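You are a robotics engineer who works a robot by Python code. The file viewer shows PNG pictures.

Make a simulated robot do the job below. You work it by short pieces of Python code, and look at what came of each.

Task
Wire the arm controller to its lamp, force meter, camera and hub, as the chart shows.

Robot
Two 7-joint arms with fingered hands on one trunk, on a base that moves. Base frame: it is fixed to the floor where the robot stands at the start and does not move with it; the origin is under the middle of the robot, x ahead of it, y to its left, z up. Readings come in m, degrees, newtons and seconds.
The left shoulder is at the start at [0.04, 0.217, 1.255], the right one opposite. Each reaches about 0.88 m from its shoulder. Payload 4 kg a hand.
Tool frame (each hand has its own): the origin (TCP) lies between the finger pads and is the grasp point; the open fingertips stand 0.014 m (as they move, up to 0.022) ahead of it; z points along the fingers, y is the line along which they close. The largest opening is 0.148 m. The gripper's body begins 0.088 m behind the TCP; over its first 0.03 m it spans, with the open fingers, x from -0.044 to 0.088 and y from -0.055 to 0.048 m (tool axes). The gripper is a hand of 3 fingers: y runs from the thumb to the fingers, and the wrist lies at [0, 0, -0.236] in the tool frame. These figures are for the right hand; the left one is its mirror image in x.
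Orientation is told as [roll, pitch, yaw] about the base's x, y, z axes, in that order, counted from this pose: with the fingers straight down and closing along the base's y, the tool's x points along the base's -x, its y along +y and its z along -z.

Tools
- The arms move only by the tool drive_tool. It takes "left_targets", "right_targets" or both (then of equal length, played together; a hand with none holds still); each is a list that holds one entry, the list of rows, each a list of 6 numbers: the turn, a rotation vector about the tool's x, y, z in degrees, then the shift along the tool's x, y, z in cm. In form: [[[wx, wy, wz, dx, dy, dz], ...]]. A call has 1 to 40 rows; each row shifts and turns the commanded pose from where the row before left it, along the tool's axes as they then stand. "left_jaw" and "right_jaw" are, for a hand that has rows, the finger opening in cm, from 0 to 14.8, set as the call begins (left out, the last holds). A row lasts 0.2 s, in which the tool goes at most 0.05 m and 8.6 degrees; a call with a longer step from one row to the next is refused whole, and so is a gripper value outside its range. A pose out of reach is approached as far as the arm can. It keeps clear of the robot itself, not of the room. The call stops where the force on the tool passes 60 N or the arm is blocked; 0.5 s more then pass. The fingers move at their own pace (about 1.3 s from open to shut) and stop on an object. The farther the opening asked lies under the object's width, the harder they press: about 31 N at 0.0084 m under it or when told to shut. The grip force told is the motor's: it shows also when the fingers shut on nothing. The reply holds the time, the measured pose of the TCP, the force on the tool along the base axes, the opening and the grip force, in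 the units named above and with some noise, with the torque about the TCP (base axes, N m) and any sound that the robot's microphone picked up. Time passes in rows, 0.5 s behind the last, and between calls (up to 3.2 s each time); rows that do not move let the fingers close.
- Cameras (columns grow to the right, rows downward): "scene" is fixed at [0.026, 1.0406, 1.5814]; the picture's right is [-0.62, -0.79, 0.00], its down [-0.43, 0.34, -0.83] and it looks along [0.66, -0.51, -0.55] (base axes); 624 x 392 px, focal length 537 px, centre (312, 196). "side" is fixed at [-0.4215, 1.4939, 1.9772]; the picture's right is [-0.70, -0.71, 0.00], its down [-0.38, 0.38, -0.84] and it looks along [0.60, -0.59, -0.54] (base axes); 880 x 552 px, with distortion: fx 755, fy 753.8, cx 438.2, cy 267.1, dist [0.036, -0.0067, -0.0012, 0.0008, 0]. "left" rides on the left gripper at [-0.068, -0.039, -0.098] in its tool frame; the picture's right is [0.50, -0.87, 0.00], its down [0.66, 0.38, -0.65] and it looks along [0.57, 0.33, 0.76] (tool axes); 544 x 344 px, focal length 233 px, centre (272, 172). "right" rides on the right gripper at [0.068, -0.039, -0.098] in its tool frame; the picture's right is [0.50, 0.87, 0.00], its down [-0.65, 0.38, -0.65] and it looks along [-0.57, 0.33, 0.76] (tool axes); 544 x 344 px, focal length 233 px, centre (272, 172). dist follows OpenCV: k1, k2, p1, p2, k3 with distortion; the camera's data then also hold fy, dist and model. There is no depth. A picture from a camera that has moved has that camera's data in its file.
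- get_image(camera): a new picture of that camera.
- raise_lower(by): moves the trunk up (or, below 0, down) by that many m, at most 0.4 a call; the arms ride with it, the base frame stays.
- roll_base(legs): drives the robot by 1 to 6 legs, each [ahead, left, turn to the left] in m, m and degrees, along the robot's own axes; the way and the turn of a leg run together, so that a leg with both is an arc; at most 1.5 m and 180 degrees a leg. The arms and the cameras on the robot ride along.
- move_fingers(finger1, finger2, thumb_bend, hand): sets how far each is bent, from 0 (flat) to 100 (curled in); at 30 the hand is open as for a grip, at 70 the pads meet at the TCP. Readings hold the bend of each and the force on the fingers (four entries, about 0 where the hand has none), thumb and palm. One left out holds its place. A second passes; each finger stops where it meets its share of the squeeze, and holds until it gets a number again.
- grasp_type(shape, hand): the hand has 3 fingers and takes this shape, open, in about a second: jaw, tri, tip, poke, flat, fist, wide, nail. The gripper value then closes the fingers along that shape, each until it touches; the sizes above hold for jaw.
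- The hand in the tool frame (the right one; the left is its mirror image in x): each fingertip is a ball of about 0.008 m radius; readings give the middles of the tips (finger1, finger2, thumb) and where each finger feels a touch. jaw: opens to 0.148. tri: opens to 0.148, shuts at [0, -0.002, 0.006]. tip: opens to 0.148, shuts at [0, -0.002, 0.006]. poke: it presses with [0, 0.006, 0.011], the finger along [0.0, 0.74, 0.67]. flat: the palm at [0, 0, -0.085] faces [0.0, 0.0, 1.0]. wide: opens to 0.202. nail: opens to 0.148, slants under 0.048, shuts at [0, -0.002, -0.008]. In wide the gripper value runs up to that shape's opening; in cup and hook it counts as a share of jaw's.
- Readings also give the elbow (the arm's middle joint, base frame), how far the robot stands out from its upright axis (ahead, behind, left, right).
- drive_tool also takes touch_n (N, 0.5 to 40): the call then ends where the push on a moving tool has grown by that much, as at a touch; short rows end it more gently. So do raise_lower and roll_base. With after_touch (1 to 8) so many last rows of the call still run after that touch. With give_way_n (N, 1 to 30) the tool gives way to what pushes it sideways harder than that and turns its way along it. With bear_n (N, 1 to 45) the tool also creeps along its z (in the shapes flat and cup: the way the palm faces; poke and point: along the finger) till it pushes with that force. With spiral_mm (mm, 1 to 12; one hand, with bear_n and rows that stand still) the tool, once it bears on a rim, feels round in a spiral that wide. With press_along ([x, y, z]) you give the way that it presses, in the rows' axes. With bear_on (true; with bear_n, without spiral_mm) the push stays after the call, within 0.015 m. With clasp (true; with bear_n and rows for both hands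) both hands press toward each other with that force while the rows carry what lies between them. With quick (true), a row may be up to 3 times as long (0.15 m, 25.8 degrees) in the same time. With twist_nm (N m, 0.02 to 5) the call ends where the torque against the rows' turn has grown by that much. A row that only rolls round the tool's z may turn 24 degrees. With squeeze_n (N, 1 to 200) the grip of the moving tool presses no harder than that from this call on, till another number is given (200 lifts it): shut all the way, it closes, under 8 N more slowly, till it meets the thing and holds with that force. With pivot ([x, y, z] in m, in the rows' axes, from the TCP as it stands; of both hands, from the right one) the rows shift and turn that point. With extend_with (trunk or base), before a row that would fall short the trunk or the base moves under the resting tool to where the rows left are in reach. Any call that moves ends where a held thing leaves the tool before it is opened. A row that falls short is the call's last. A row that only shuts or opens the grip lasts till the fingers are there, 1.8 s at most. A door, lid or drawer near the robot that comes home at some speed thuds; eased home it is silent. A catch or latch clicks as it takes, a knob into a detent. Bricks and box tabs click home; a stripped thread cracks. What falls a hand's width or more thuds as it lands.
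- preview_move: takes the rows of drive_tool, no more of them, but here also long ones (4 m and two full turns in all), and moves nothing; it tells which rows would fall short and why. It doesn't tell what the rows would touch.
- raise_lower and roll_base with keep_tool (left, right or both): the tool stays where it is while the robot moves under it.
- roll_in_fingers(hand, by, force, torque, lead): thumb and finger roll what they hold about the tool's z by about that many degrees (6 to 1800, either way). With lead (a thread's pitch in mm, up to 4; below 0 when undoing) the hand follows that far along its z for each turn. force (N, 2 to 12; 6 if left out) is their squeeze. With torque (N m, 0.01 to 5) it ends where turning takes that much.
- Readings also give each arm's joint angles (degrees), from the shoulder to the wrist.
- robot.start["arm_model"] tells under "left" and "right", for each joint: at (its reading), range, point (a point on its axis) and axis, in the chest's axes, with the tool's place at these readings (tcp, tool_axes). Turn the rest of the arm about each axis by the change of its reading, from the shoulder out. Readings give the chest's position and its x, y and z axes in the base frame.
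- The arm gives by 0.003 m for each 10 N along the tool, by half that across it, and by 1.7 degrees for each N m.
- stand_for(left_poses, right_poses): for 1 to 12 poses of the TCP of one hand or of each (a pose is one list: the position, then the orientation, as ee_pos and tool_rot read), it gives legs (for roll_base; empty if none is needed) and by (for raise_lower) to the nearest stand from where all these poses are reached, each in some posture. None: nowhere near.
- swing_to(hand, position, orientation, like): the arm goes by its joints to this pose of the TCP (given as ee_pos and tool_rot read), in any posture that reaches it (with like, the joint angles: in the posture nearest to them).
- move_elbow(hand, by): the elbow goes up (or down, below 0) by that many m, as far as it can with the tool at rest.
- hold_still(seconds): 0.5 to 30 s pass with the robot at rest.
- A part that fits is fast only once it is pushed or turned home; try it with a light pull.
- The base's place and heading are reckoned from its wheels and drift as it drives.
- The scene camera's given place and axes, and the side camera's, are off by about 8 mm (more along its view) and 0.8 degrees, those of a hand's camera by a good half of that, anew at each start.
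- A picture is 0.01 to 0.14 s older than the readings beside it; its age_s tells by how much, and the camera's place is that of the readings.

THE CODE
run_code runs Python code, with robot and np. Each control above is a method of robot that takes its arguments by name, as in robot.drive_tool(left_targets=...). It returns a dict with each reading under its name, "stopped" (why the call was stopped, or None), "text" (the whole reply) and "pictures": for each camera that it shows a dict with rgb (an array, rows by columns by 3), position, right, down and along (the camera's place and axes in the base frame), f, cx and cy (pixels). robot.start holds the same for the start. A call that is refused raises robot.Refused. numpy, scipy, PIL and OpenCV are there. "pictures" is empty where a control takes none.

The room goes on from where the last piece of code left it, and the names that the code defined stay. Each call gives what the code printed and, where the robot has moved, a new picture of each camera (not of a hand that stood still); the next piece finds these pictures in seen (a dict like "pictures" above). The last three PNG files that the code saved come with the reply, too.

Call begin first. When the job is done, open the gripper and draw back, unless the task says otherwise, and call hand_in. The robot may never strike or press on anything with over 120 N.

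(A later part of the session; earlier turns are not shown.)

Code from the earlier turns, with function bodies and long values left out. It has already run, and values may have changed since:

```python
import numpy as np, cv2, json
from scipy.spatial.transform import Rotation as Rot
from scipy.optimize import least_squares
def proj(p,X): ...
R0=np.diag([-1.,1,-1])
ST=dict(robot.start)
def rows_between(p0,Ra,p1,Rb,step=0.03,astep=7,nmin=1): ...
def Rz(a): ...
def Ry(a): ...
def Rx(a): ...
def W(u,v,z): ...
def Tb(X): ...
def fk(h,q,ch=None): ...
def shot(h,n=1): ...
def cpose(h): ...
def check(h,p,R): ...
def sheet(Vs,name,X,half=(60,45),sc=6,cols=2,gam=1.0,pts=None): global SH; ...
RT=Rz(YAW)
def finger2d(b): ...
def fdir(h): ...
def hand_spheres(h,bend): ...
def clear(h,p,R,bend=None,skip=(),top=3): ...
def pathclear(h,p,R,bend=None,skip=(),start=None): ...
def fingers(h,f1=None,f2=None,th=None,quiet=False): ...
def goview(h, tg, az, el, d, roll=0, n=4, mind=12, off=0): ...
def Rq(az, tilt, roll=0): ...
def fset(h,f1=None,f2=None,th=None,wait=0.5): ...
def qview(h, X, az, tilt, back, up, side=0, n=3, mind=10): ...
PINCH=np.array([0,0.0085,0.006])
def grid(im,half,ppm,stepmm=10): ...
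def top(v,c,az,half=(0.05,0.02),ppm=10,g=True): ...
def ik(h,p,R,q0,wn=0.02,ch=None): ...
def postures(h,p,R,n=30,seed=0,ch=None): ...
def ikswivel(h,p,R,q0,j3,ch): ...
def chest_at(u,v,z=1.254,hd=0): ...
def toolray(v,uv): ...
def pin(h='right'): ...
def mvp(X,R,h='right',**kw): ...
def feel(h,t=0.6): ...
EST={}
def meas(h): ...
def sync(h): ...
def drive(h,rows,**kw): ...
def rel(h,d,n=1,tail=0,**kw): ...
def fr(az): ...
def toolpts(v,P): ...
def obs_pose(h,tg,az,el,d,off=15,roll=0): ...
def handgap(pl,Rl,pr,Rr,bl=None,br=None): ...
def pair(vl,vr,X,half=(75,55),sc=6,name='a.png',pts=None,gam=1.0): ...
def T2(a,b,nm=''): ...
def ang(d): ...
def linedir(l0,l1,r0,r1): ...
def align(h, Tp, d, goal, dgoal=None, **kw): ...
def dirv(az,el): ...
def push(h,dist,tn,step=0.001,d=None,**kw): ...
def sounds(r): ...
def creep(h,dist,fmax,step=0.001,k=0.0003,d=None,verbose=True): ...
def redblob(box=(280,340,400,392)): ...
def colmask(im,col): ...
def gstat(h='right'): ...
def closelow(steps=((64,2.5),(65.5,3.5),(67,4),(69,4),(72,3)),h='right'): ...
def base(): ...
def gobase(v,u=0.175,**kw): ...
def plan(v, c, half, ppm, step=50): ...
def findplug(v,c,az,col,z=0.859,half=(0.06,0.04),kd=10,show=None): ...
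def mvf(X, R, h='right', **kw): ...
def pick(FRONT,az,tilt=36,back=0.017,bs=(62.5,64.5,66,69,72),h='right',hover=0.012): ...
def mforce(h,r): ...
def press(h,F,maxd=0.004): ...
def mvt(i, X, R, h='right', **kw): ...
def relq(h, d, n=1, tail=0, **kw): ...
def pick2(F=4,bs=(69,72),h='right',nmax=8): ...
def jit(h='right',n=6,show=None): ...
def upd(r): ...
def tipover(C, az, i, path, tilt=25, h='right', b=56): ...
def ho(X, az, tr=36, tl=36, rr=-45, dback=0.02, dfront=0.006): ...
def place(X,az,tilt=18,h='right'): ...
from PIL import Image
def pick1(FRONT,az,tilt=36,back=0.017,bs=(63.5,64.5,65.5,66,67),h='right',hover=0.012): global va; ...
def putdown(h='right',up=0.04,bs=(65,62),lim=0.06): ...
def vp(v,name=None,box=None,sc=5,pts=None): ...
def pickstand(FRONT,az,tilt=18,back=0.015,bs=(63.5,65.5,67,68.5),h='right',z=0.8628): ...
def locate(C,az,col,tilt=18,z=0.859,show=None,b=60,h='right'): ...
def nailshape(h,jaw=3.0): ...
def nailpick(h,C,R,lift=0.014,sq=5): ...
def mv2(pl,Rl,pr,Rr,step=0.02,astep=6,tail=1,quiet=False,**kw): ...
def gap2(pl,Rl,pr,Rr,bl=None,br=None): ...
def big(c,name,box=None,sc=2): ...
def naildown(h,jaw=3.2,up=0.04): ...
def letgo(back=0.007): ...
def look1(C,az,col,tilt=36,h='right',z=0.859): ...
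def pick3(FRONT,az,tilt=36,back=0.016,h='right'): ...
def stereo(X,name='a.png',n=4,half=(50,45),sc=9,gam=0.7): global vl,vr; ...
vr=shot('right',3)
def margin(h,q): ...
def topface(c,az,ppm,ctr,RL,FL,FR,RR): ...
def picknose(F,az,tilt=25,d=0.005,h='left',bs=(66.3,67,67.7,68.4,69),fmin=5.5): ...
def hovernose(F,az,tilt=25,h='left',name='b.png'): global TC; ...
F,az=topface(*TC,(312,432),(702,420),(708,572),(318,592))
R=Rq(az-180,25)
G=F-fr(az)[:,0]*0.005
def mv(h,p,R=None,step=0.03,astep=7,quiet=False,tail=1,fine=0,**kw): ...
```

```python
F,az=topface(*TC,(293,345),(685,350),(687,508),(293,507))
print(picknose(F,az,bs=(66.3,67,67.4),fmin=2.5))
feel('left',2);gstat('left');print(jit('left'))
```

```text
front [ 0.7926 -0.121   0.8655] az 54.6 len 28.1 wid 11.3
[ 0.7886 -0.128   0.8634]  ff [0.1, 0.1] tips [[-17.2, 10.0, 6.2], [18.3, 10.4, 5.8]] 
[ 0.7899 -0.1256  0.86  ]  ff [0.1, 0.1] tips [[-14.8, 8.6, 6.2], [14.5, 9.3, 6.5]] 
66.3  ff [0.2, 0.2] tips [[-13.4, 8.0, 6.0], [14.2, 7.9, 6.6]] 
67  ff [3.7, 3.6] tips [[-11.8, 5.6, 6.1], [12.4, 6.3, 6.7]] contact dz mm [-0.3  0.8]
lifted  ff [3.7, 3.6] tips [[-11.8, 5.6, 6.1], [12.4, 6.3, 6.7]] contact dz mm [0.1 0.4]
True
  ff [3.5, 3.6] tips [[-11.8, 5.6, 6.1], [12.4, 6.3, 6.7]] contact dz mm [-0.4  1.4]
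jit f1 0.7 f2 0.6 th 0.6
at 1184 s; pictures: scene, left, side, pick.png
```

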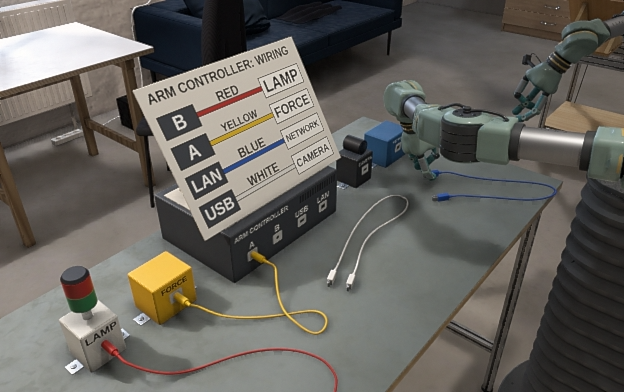

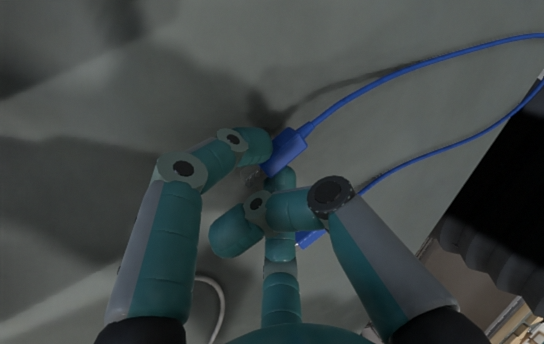

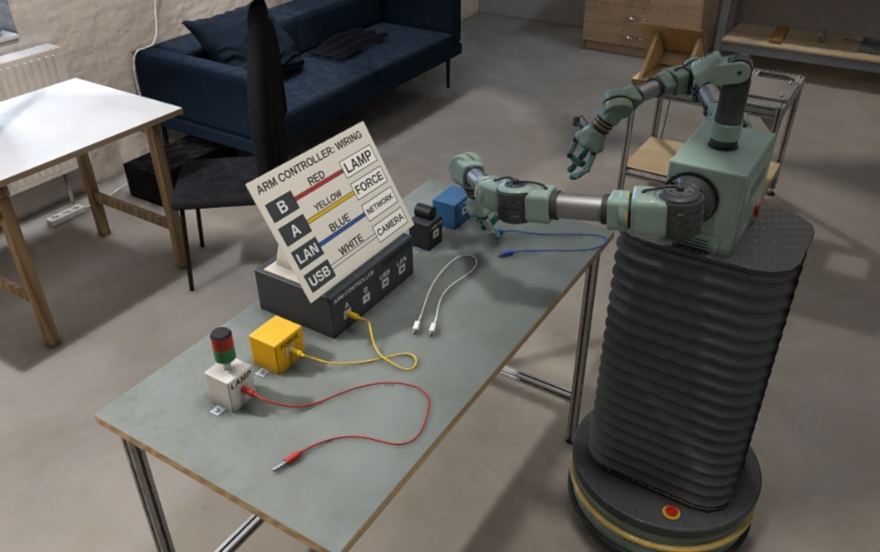

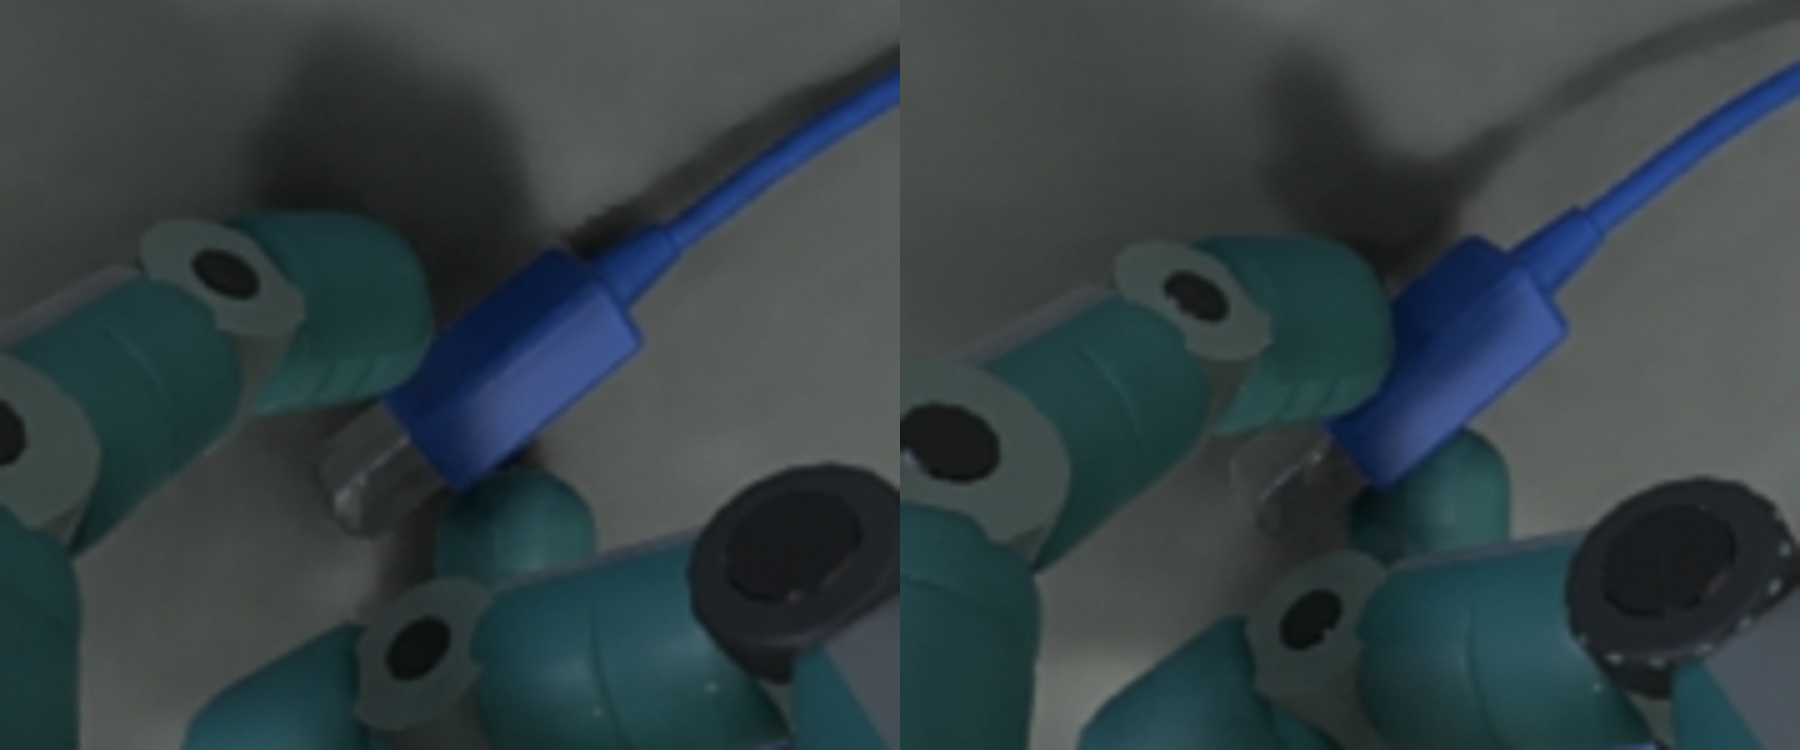

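```python
XH=W(0.765,-0.135,0.92);azh=48
(pl,Rl),(pr,Rr)=ho(XH,azh,tr=36,tl=25,rr=55,dback=0.022,dfront=0.005)
pr0=pr-Rr[:,2]*0.035
print(check('left',pl,Rl)[:60],check('right',pr0,Rr)[:60],clear('left',pl,Rl),clear('right',pr,Rr),clear('right',pr0,Rr),pathclear('right',pr0,Rr),handgap(pl,Rl,pr,Rr,[67,67,100],[61,61,100]),handgap(pl,Rl,pr0,Rr,[67,67,100],[61,61,100]))
relq('left',[0,0,0.025],5)
mv('left',pl,Rl,step=0.008,astep=3);gstat('left')
print(gap2(*EST['left'],pr0,Rr),ST['left_joint angles'],Tb(np.array(ST['left_elbow'])))
q,e=ik('right',pr0,Rr,ST['right_joint angles']);print(q.round(),Tb(fk('right',q)[2][3:]).round(2).tolist())
vp(shot('left',2),'pick.png');
```

```text
every row is in reach every row is in reach [('table/f2', 54.9), ('table/f1', 68.3), ('table/th', 86.0)] [('table/f1', 36.1), ('table/cam', 51.9), ('net/cam', 56.9)] [('table/f1', 52.3), ('table/cam', 68.2), ('net/cam', 72.6)] ('table/f1', 52.3) 12 30
left t 1189.3 uvz [ 0.7544 -0.1389  0.928 ] F [-0.4 -0.1  0.3] err mm [0.1 0.2 0.6] deg [-0.3 -0.2  0.1] stop None
  ff [3.4, 3.7] tips [[-11.8, 5.6, 6.1], [12.4, 6.3, 6.7]] contact dz mm [-2.7  4.6]
30 [73.1, 37.2, -76.5, 96.5, -102.4, 65.2, -104.8] [0.5536 0.2383 1.0894]
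[ 69.  30. -74.  74. -71.  71. -24.] [[0.56, -0.55, 1.06], [0.64, -0.52, 1.05], [0.79, -0.39, 1.05], [0.78, -0.34, 1.03]]
at 1189 s; pictures: scene, left, side, pick.png
```

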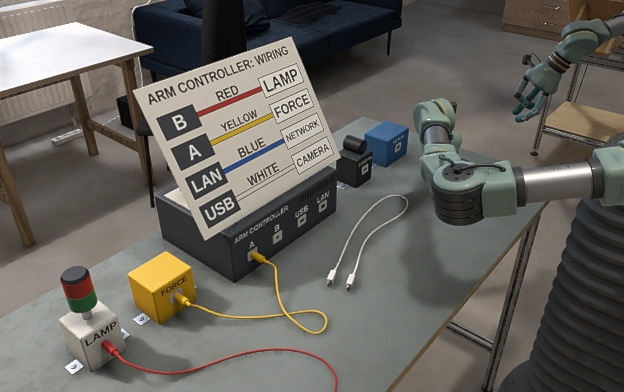

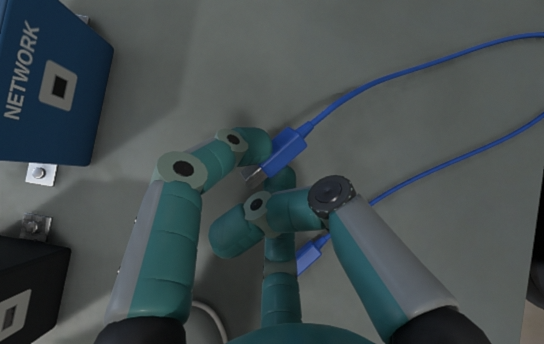

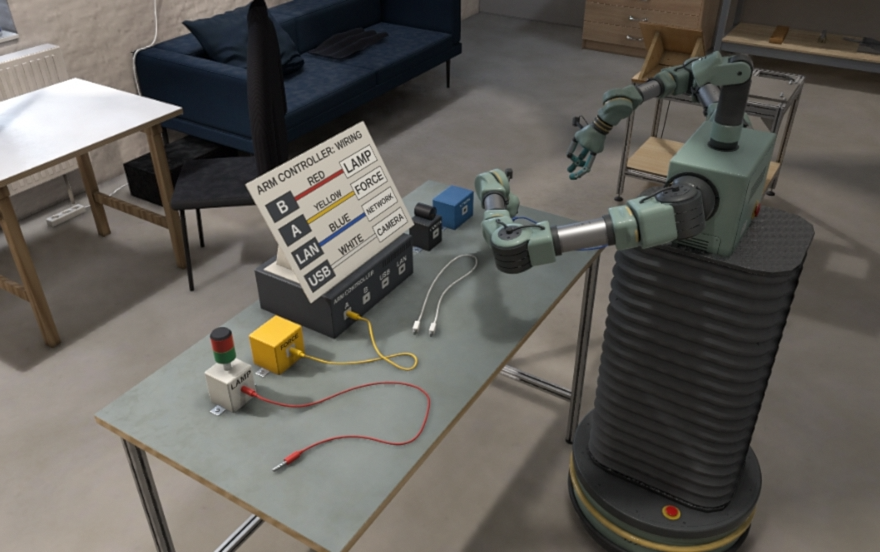

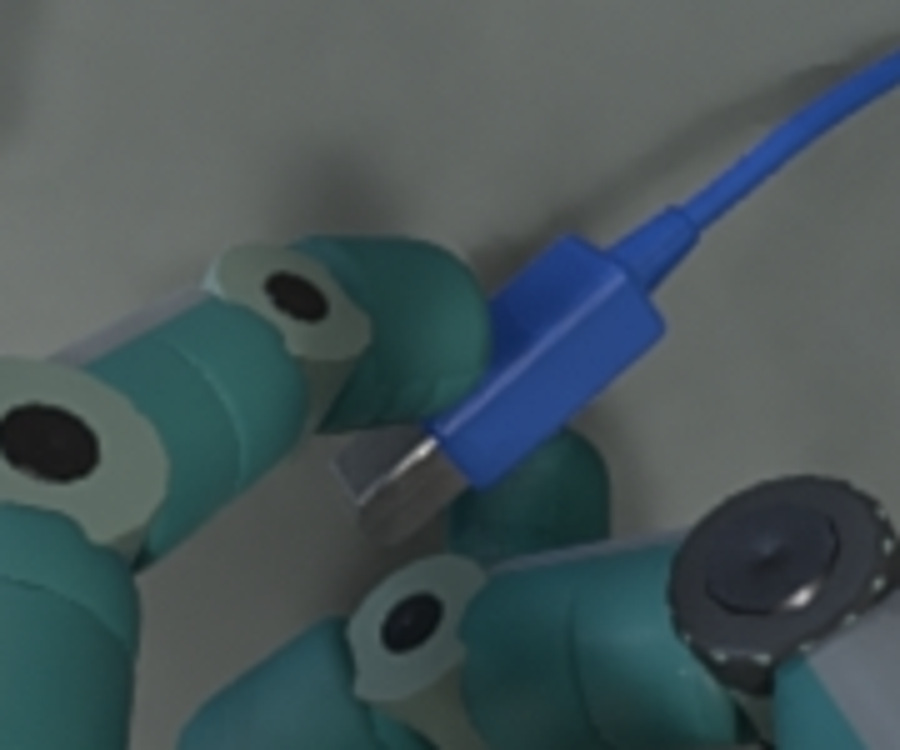

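```python
DIM={'lan':(28,15,11.5,12,13,8),'usb':(28,15,10.5,12,9,4.5)}
def plugbox(kind):
    L,w,t,l2,w2,t2=np.array(DIM[kind])/1000;E=[]
    for x0,x1,a,b in((-L,0,w/2,t/2),(0,l2,w2/2,t2/2)):
        c=[(a,b),(-a,b),(-a,-b),(a,-b)]
        for i in range(4):
            E+=[((x0,*c[i]),(x1,*c[i])),((x0,*c[i]),(x0,*c[(i+1)%4])),((x1,*c[i]),(x1,*c[(i+1)%4]))]
    E.append(((-L,0,0),(-L-0.01,0,0)))
    return np.array(E)
def to_sheet(i,X):
    Vs,half,sc,cols,boxes=SH;uv=proj(Vs[i],X);b=boxes[i]
    return np.stack([(b[2]-uv[...,0])*sc-0.5+i*2*half[0]*sc,(b[3]-uv[...,1])*sc-0.5],-1)
def overlay(P,Rp,kind,src='a.png',dst='b.png',extra=None):
    im=np.array(Image.open(src));E=plugbox(kind)@Rp.T+P
    for i in range(len(SH[0])):
        q=to_sheet(i,E.reshape(-1,3)).reshape(-1,2,2)
        for a,b in q: cv2.line(im,tuple(int(x) for x in a.round()),tuple(int(x) for x in b.round()),(255,60,255),1,cv2.LINE_AA)
        if extra is not None:
            for a in to_sheet(i,np.array(extra)): cv2.circle(im,tuple(int(x) for x in a.round()),4,(255,255,0),1)
    Image.fromarray(im).save(dst)
fingers('right',60,60,quiet=True)
mv('right',pr-Rr[:,2]*0.10,Rr,quiet=True);mv('right',pr0,Rr,step=0.015,tail=2)
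RP=RT@Rz(azh)@Rx(55);PP=XH-RP@[0,0.002,0]*0
stereo(XH-RP[:,0]*0.012,half=(50,50),sc=9,gam=0.7);overlay(PP,RP,'lan');gstat('left')
```

```text
right t 1194.6 uvz [ 0.763  -0.1845  0.9403] F [-0.4 -0.2 -0.1] err mm [ 1.   0.6 -1.6] deg [ 0.1 -0.  -0.1] stop None
  ff [3.5, 3.6] tips [[-11.8, 5.6, 6.1], [12.4, 6.3, 6.7]] contact dz mm [-2.7  4. ]
at 1195 s; pictures: scene, right, side, a.png, b.png
```

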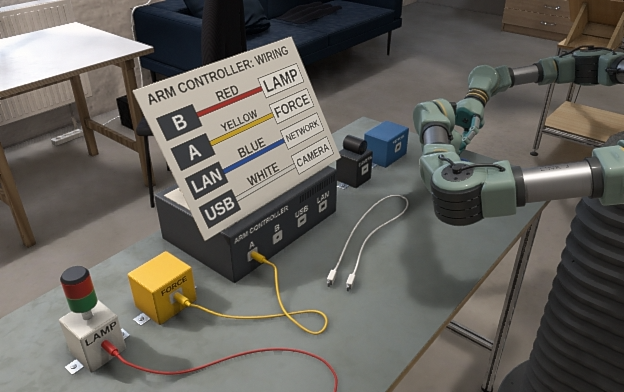

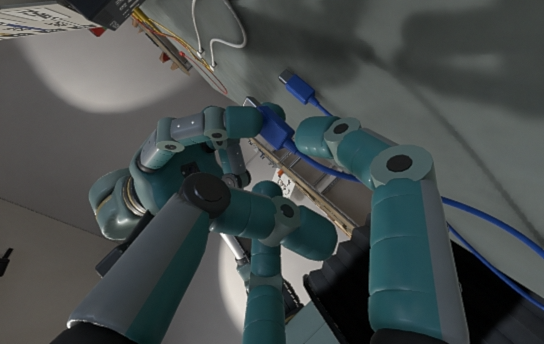

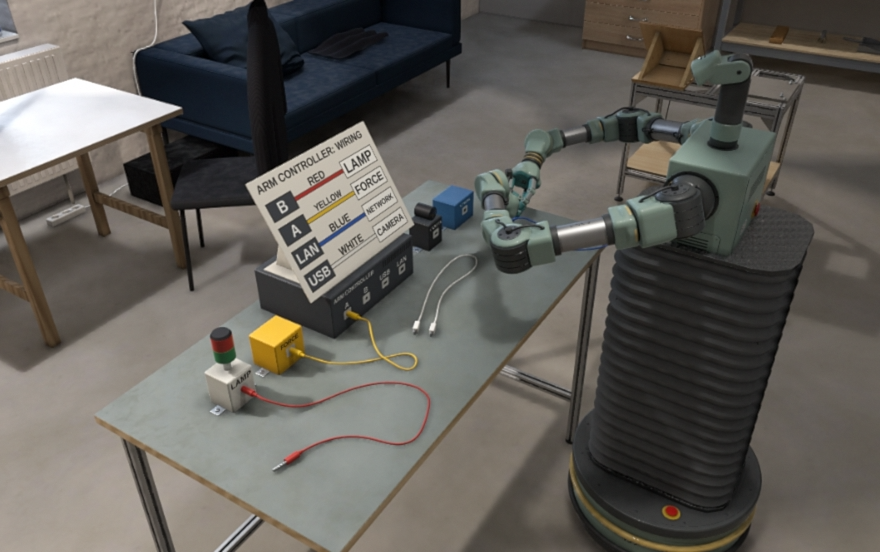

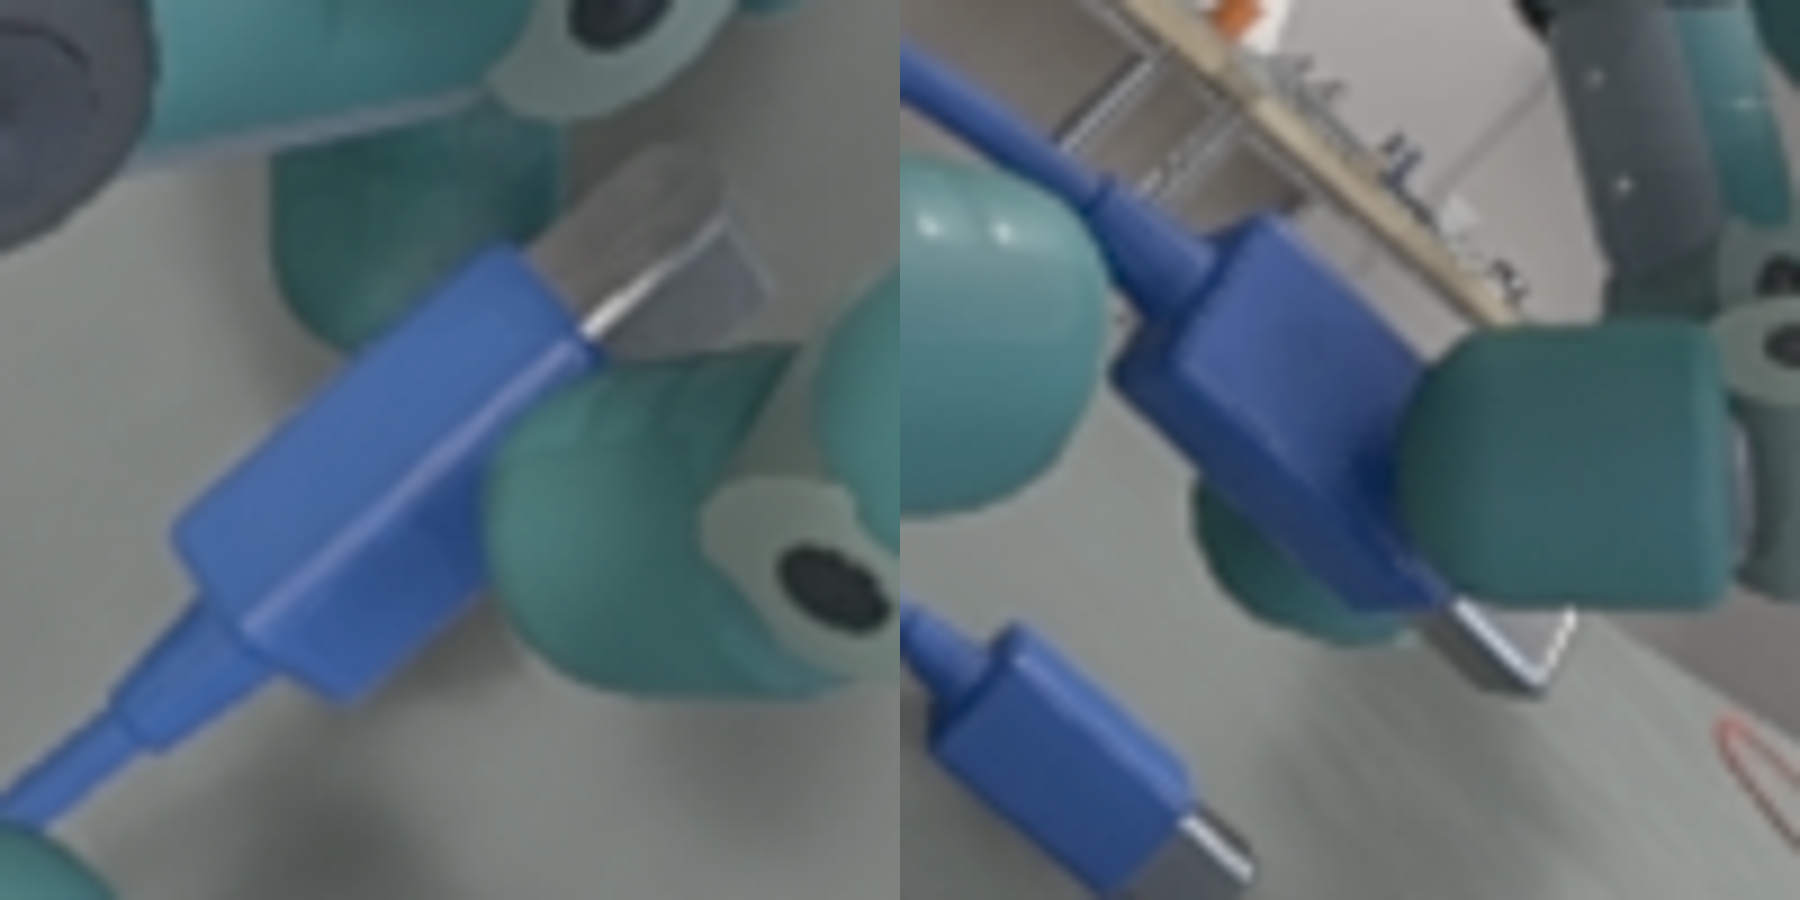

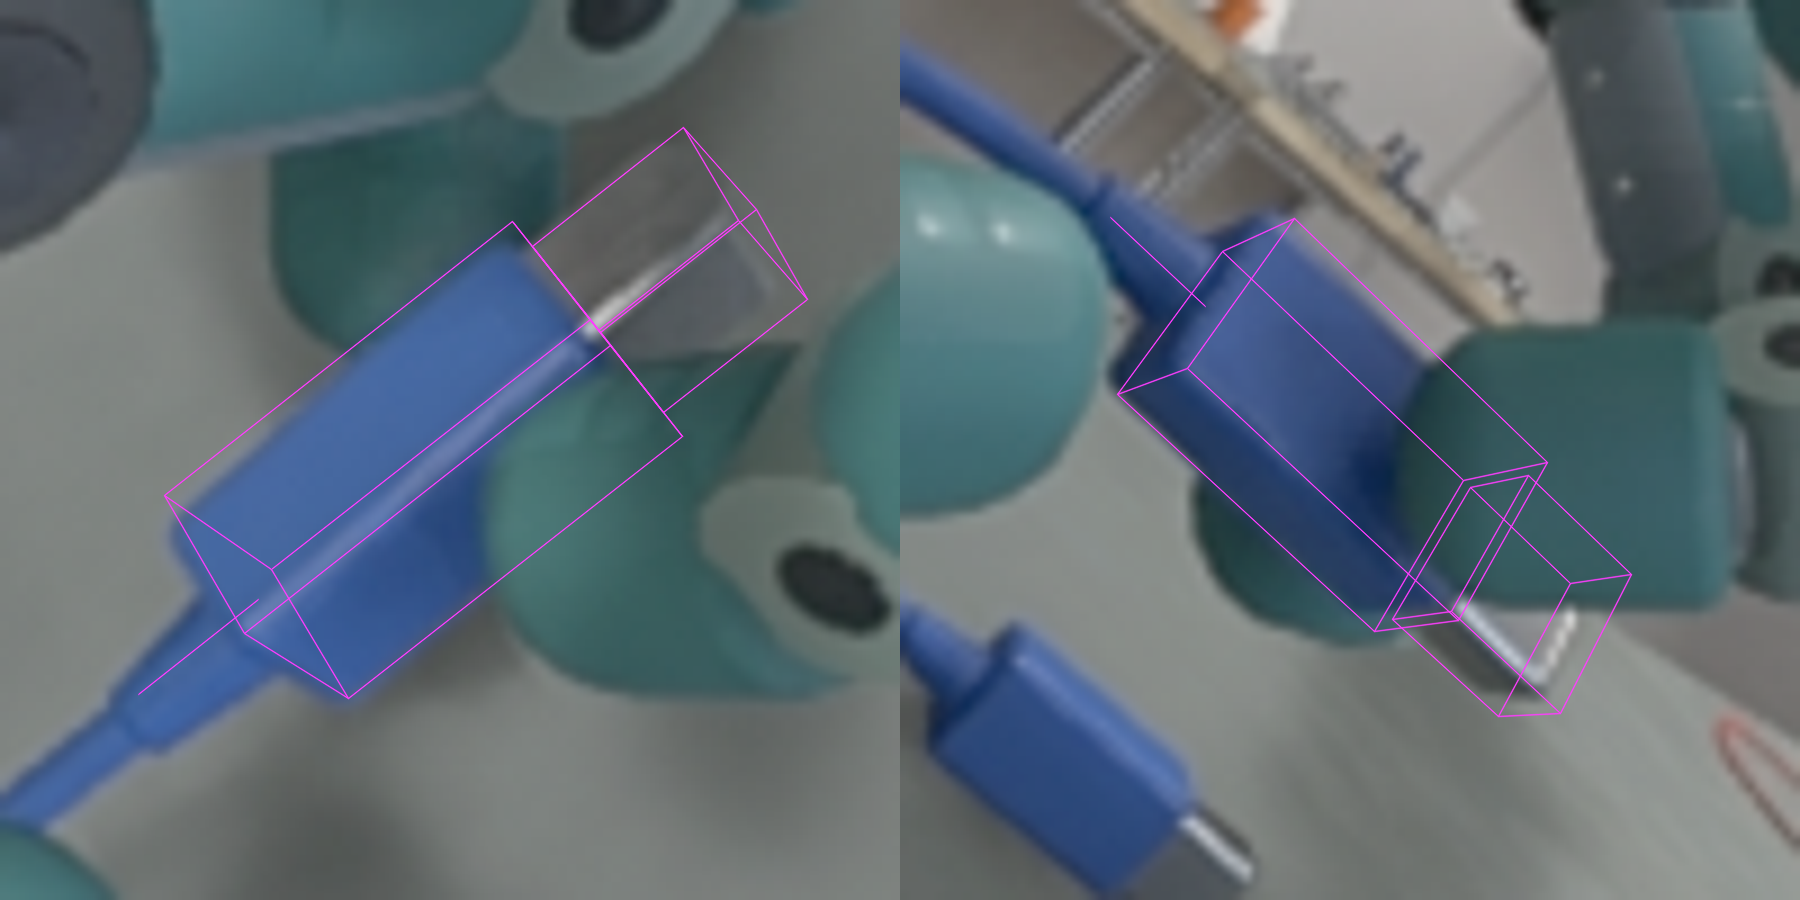

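```python
def mpt(kind,code):
    # code: 'r'/'f' body rear/front, 't' tongue tip (start of chamfer), 'g' tongue root, 'e' end of strain relief; then signs of y and z
    L,w,t,l2,w2,t2=np.array(DIM[kind])/1000;k=0.0003
    if code=='e': return np.array([-L-0.01,0,0])
    sy,sz=[{'+':1,'-':-1,'0':0}[c] for c in code[1:]]
    if code[0] in 'rf': return np.array([-L+k if code[0]=='r' else -k,sy*(w/2-k),sz*(t/2-k)])
    return np.array([l2-0.0015 if code[0]=='t' else 0,sy*(w2/2-k),sz*(t2/2-k)])
def fitplug(P,Rp,kind,obs):
    w=2*SH[1][0]*SH[2]
    def f(x):
        R=Rp@Rot.from_rotvec(x[3:]).as_matrix()
        return np.concatenate([(to_sheet(int(q[0]//w),(P+x[:3]+R@mpt(kind,c))[None])[0]-q)/SH[2] for c,q in obs]+[x[3:]*2])
    r=least_squares(f,np.zeros(6),x_scale=[0.001]*3+[0.02]*3);x=r.x
    print('shift (plug axes) mm',(Rp.T@x[:3]*1000).round(1),'turn',np.degrees(x[3:]).round(1),'res px',r.fun[:-3].round(1))
    return P+x[:3],Rp@Rot.from_rotvec(x[3:]).as_matrix()
def gripR(Rp,tilt=36): return Rp@Ry(-tilt)@Rz(90)@R0
PP,RP=fitplug(PP,RP,'lan',[('r++',(245,630)),('f++',(592,338)),('r+-',(168,530)),('f+-',(515,238)),('r-+',(345,708)),('t++',(725,218)),('e',(130,728)),
  ('r-+',(1172,358)),('r++',(1268,212)),('r--',(1108,378)),('f--',(1355,614)),('t-+',(1540,688)),('e',(1100,205))])
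overlay(PP,RP,'lan')
Rr=gripR(RP);G=PP+RP@[-0.022,0,-0.0015];pr=G-Rr@PINCH
print(handgap(*cpose('left'),pr,Rr,None,[62,62,100]),handgap(*cpose('left'),pr,Rr,None,[66,66,100]),clear('right',pr,Rr))
```

```text
shift (plug axes) mm [-1.1 -0.5 -0.2] turn [-2.8  1.8 -0.1] res px [-0.6  1.2 -0.3  1.4 -0.4 -1.5 -2.   0.3 -0.   0.3 -1.   1.   0.4 -1.2  1.6  0.2  1.9  0.7  0.4  1.   0.5  1.  -0.9  0.6  0.2  0.3]
11 7 [('table/f1', 35.5), ('net/cam', 54.8), ('table/cam', 58.5)]
at 1195 s; pictures: b.png
```

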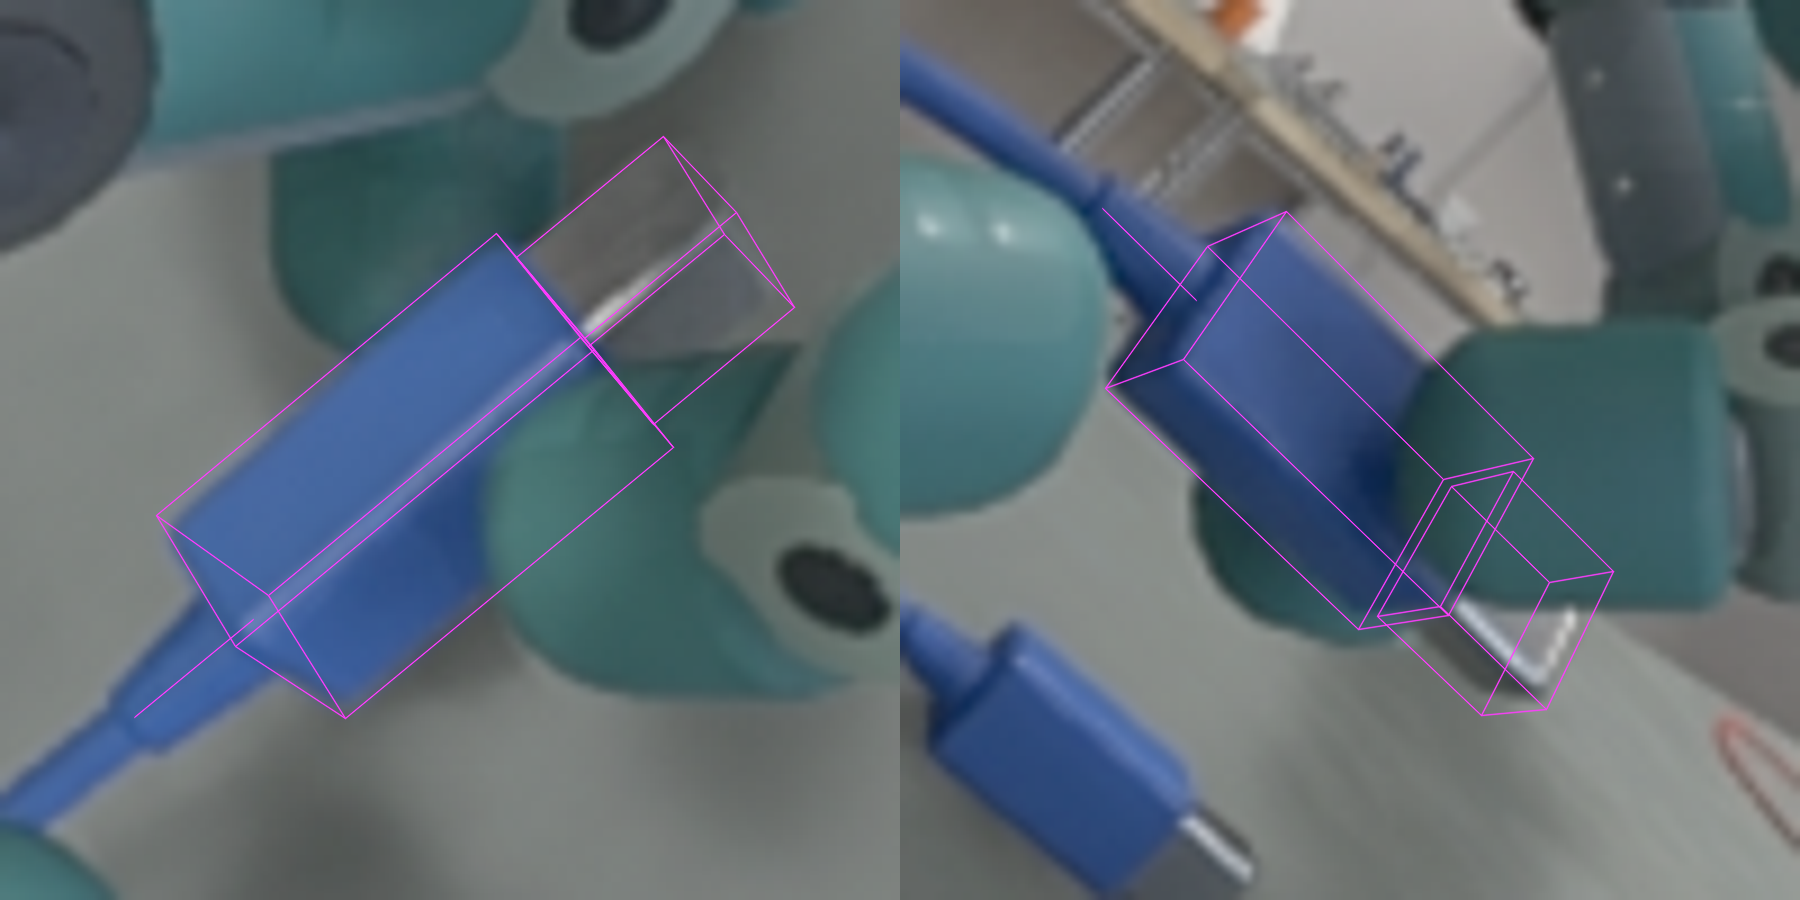

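```python
G=PP+RP@[-0.0215,0,-0.0008];pr=G-Rr@PINCH
fingers('right',62,62,quiet=True)
mv('right',pr-Rr[:,2]*0.014,Rr,step=0.006,quiet=True);gstat('left')
mv('right',pr,Rr,step=0.002,tail=2,touch_n=2);gstat('left');gstat('right')
stereo(PP-RP[:,0]*0.012,half=(50,50),sc=9,gam=0.7)
tips=toolpts(vr,ST['right_fingertips'][:2]);print('tips in plug frame',((tips-PP)@RP*1000).round(1))
overlay(PP,RP,'lan',dst='a.png',extra=tips)
```

```text
ff [3.5, 3.6] tips [[-11.8, 5.6, 6.1], [12.4, 6.3, 6.7]] contact dz mm [-3.2  4.8]
right t 1198.7 uvz [ 0.7585 -0.1528  0.9243] F [-0.4 -0.  -0.8] err mm [ 0.5  1.4 -1. ] deg [ 0.1 -0.2  0.1] stop None
  ff [3.4, 3.5] tips [[-11.8, 5.6, 6.1], [12.4, 6.3, 6.7]] contact dz mm [-3.6  4.2]
  ff [0.0, 0.0] tips [[20.1, 12.5, 5.8], [-19.6, 11.3, 6.0]] 
tips in plug frame [[-23.1 -21.2  -3.8]
 [-22.2  18.5  -3.4]]
at 1199 s; pictures: scene, right, side, a.png
```

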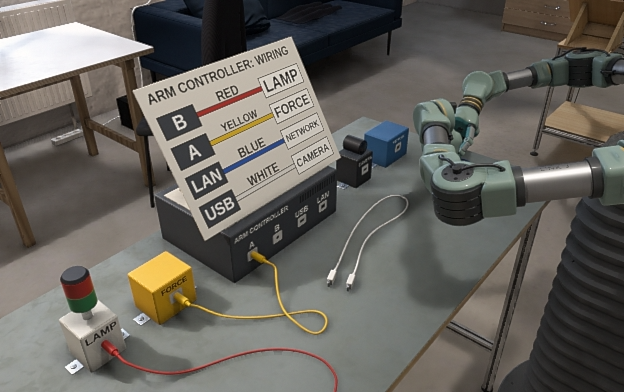

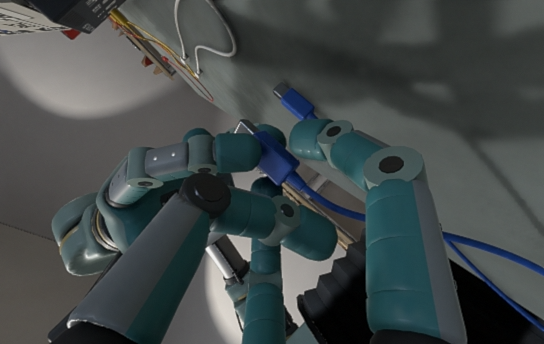

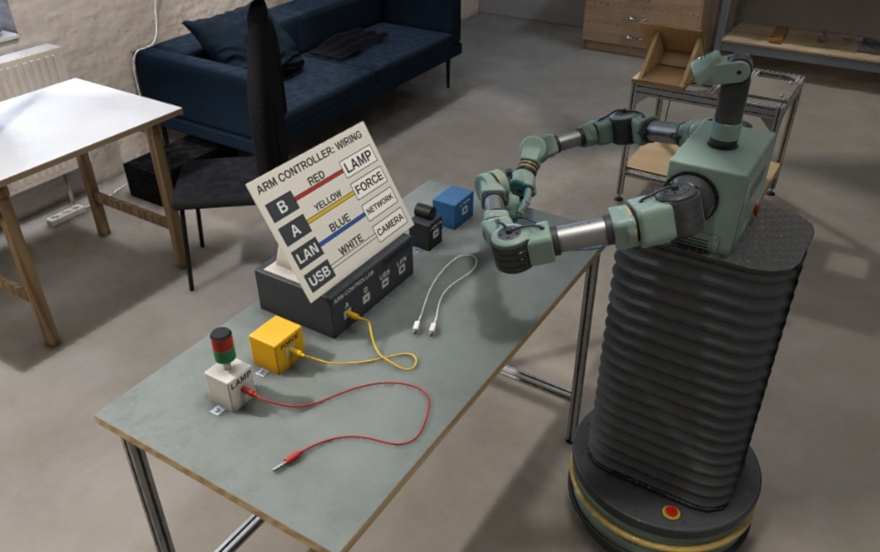

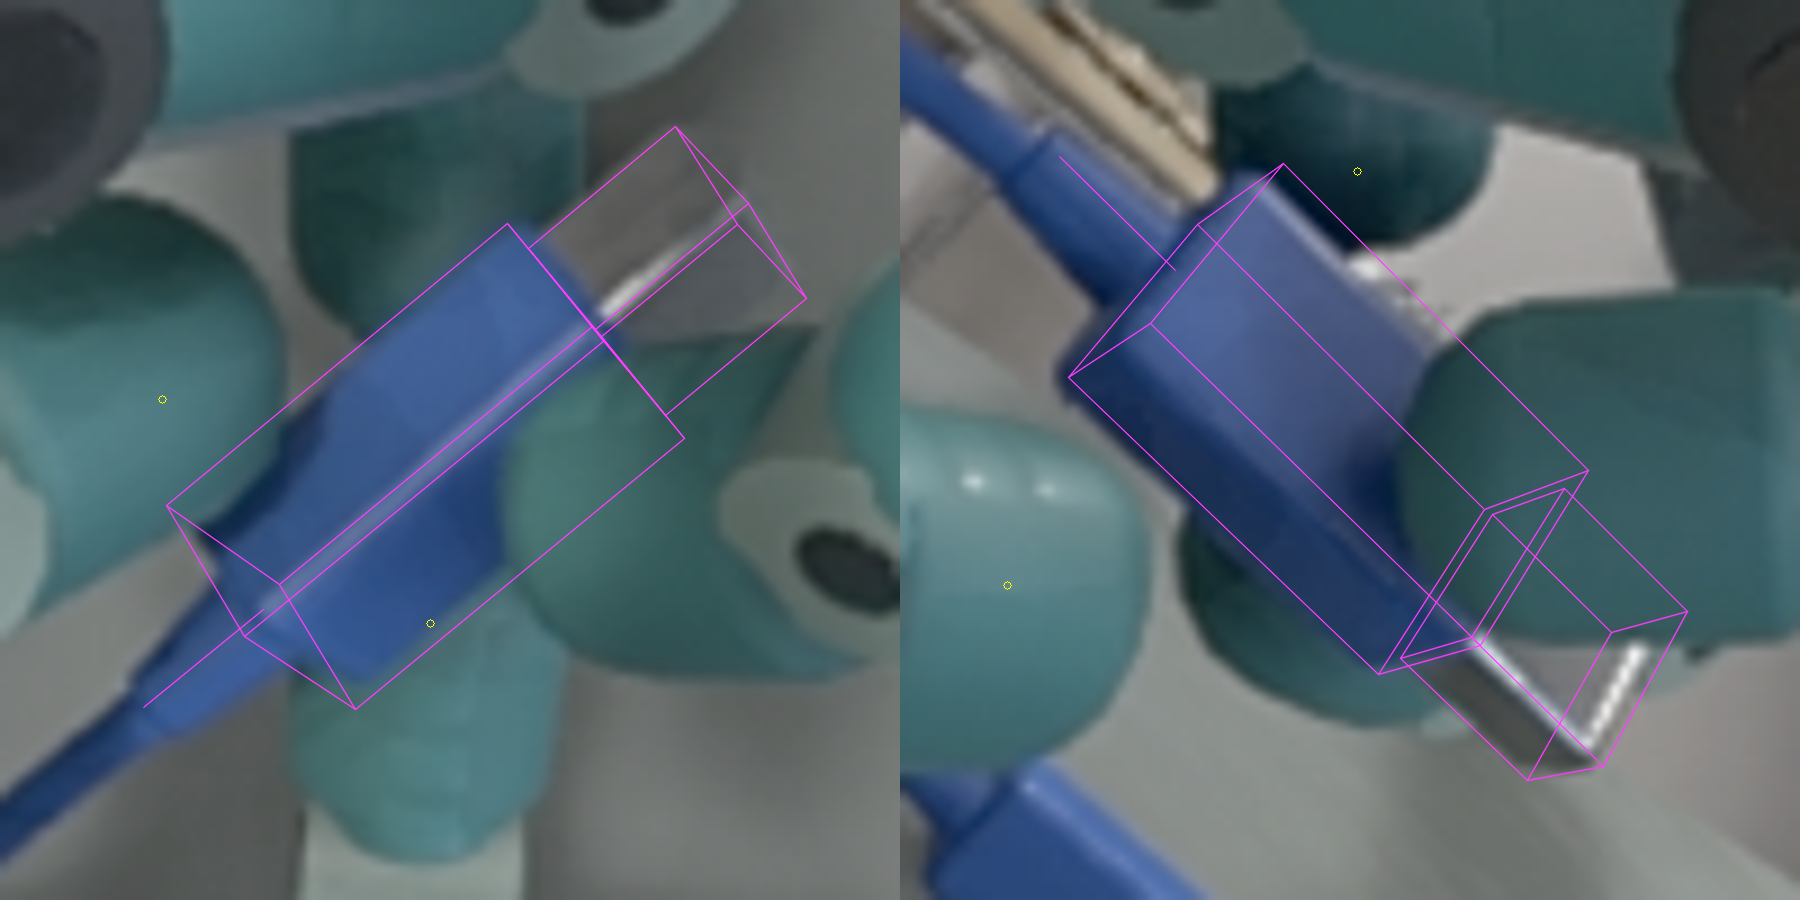

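```python
relq('right',RP@[0,0.0004,0.0006],1,tail=1)
def takeover(bs=(64,65,65.5,66,66.4,66.8),fmin=3.0):
    for b in bs:
        fingers('right',b,b,quiet=True);print(b,'L',ST['left_finger forces'][:2],end='');gstat()
        if min(ST['right_finger forces'][:2])>fmin: break
    return min(ST['right_finger forces'][:2])>2
ok=takeover()
stereo(PP-RP[:,0]*0.012,half=(50,50),sc=9,gam=0.7,n=2)
if ok:
    fingers('left',65,65,quiet=True);gstat();fingers('left',61,61,quiet=True);gstat()
    stereo(PP-RP[:,0]*0.012,half=(50,50),sc=9,gam=0.7,n=2,name='b.png')
```

```text
64 L [3.5, 3.5]  ff [0.1, 0.0] tips [[17.0, 9.1, 5.6], [-16.6, 10.1, 6.1]] 
65 L [3.7, 3.8]  ff [1.5, 0.8] tips [[13.5, 8.1, 6.1], [-15.6, 8.3, 7.1]] contact dz mm [ 4.4 -6. ]
65.5 L [3.4, 4.1]  ff [1.7, 0.7] tips [[12.9, 8.9, 8.0], [-16.2, 9.1, 4.4]] contact dz mm [ 4.6 -5.6]
66 L [2.1, 2.2]  ff [1.6, 0.6] tips [[10.6, 7.5, 5.4], [-20.1, 11.1, 5.1]] contact dz mm [ 4.5 -6.2]
66.4 L [2.2, 1.9]  ff [3.1, 4.2] tips [[13.7, 9.9, 4.9], [-15.1, 8.1, 7.4]] contact dz mm [ 5.4 -5. ]
  ff [4.0, 3.9] tips [[13.2, 10.9, 6.8], [-13.5, 9.3, 6.2]] contact dz mm [ 6.2 -4.2]
  ff [4.0, 3.8] tips [[13.2, 10.9, 6.8], [-13.5, 9.3, 6.2]] contact dz mm [ 6.9 -4.1]
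at 1208 s; pictures: scene, side, a.png, b.png
```

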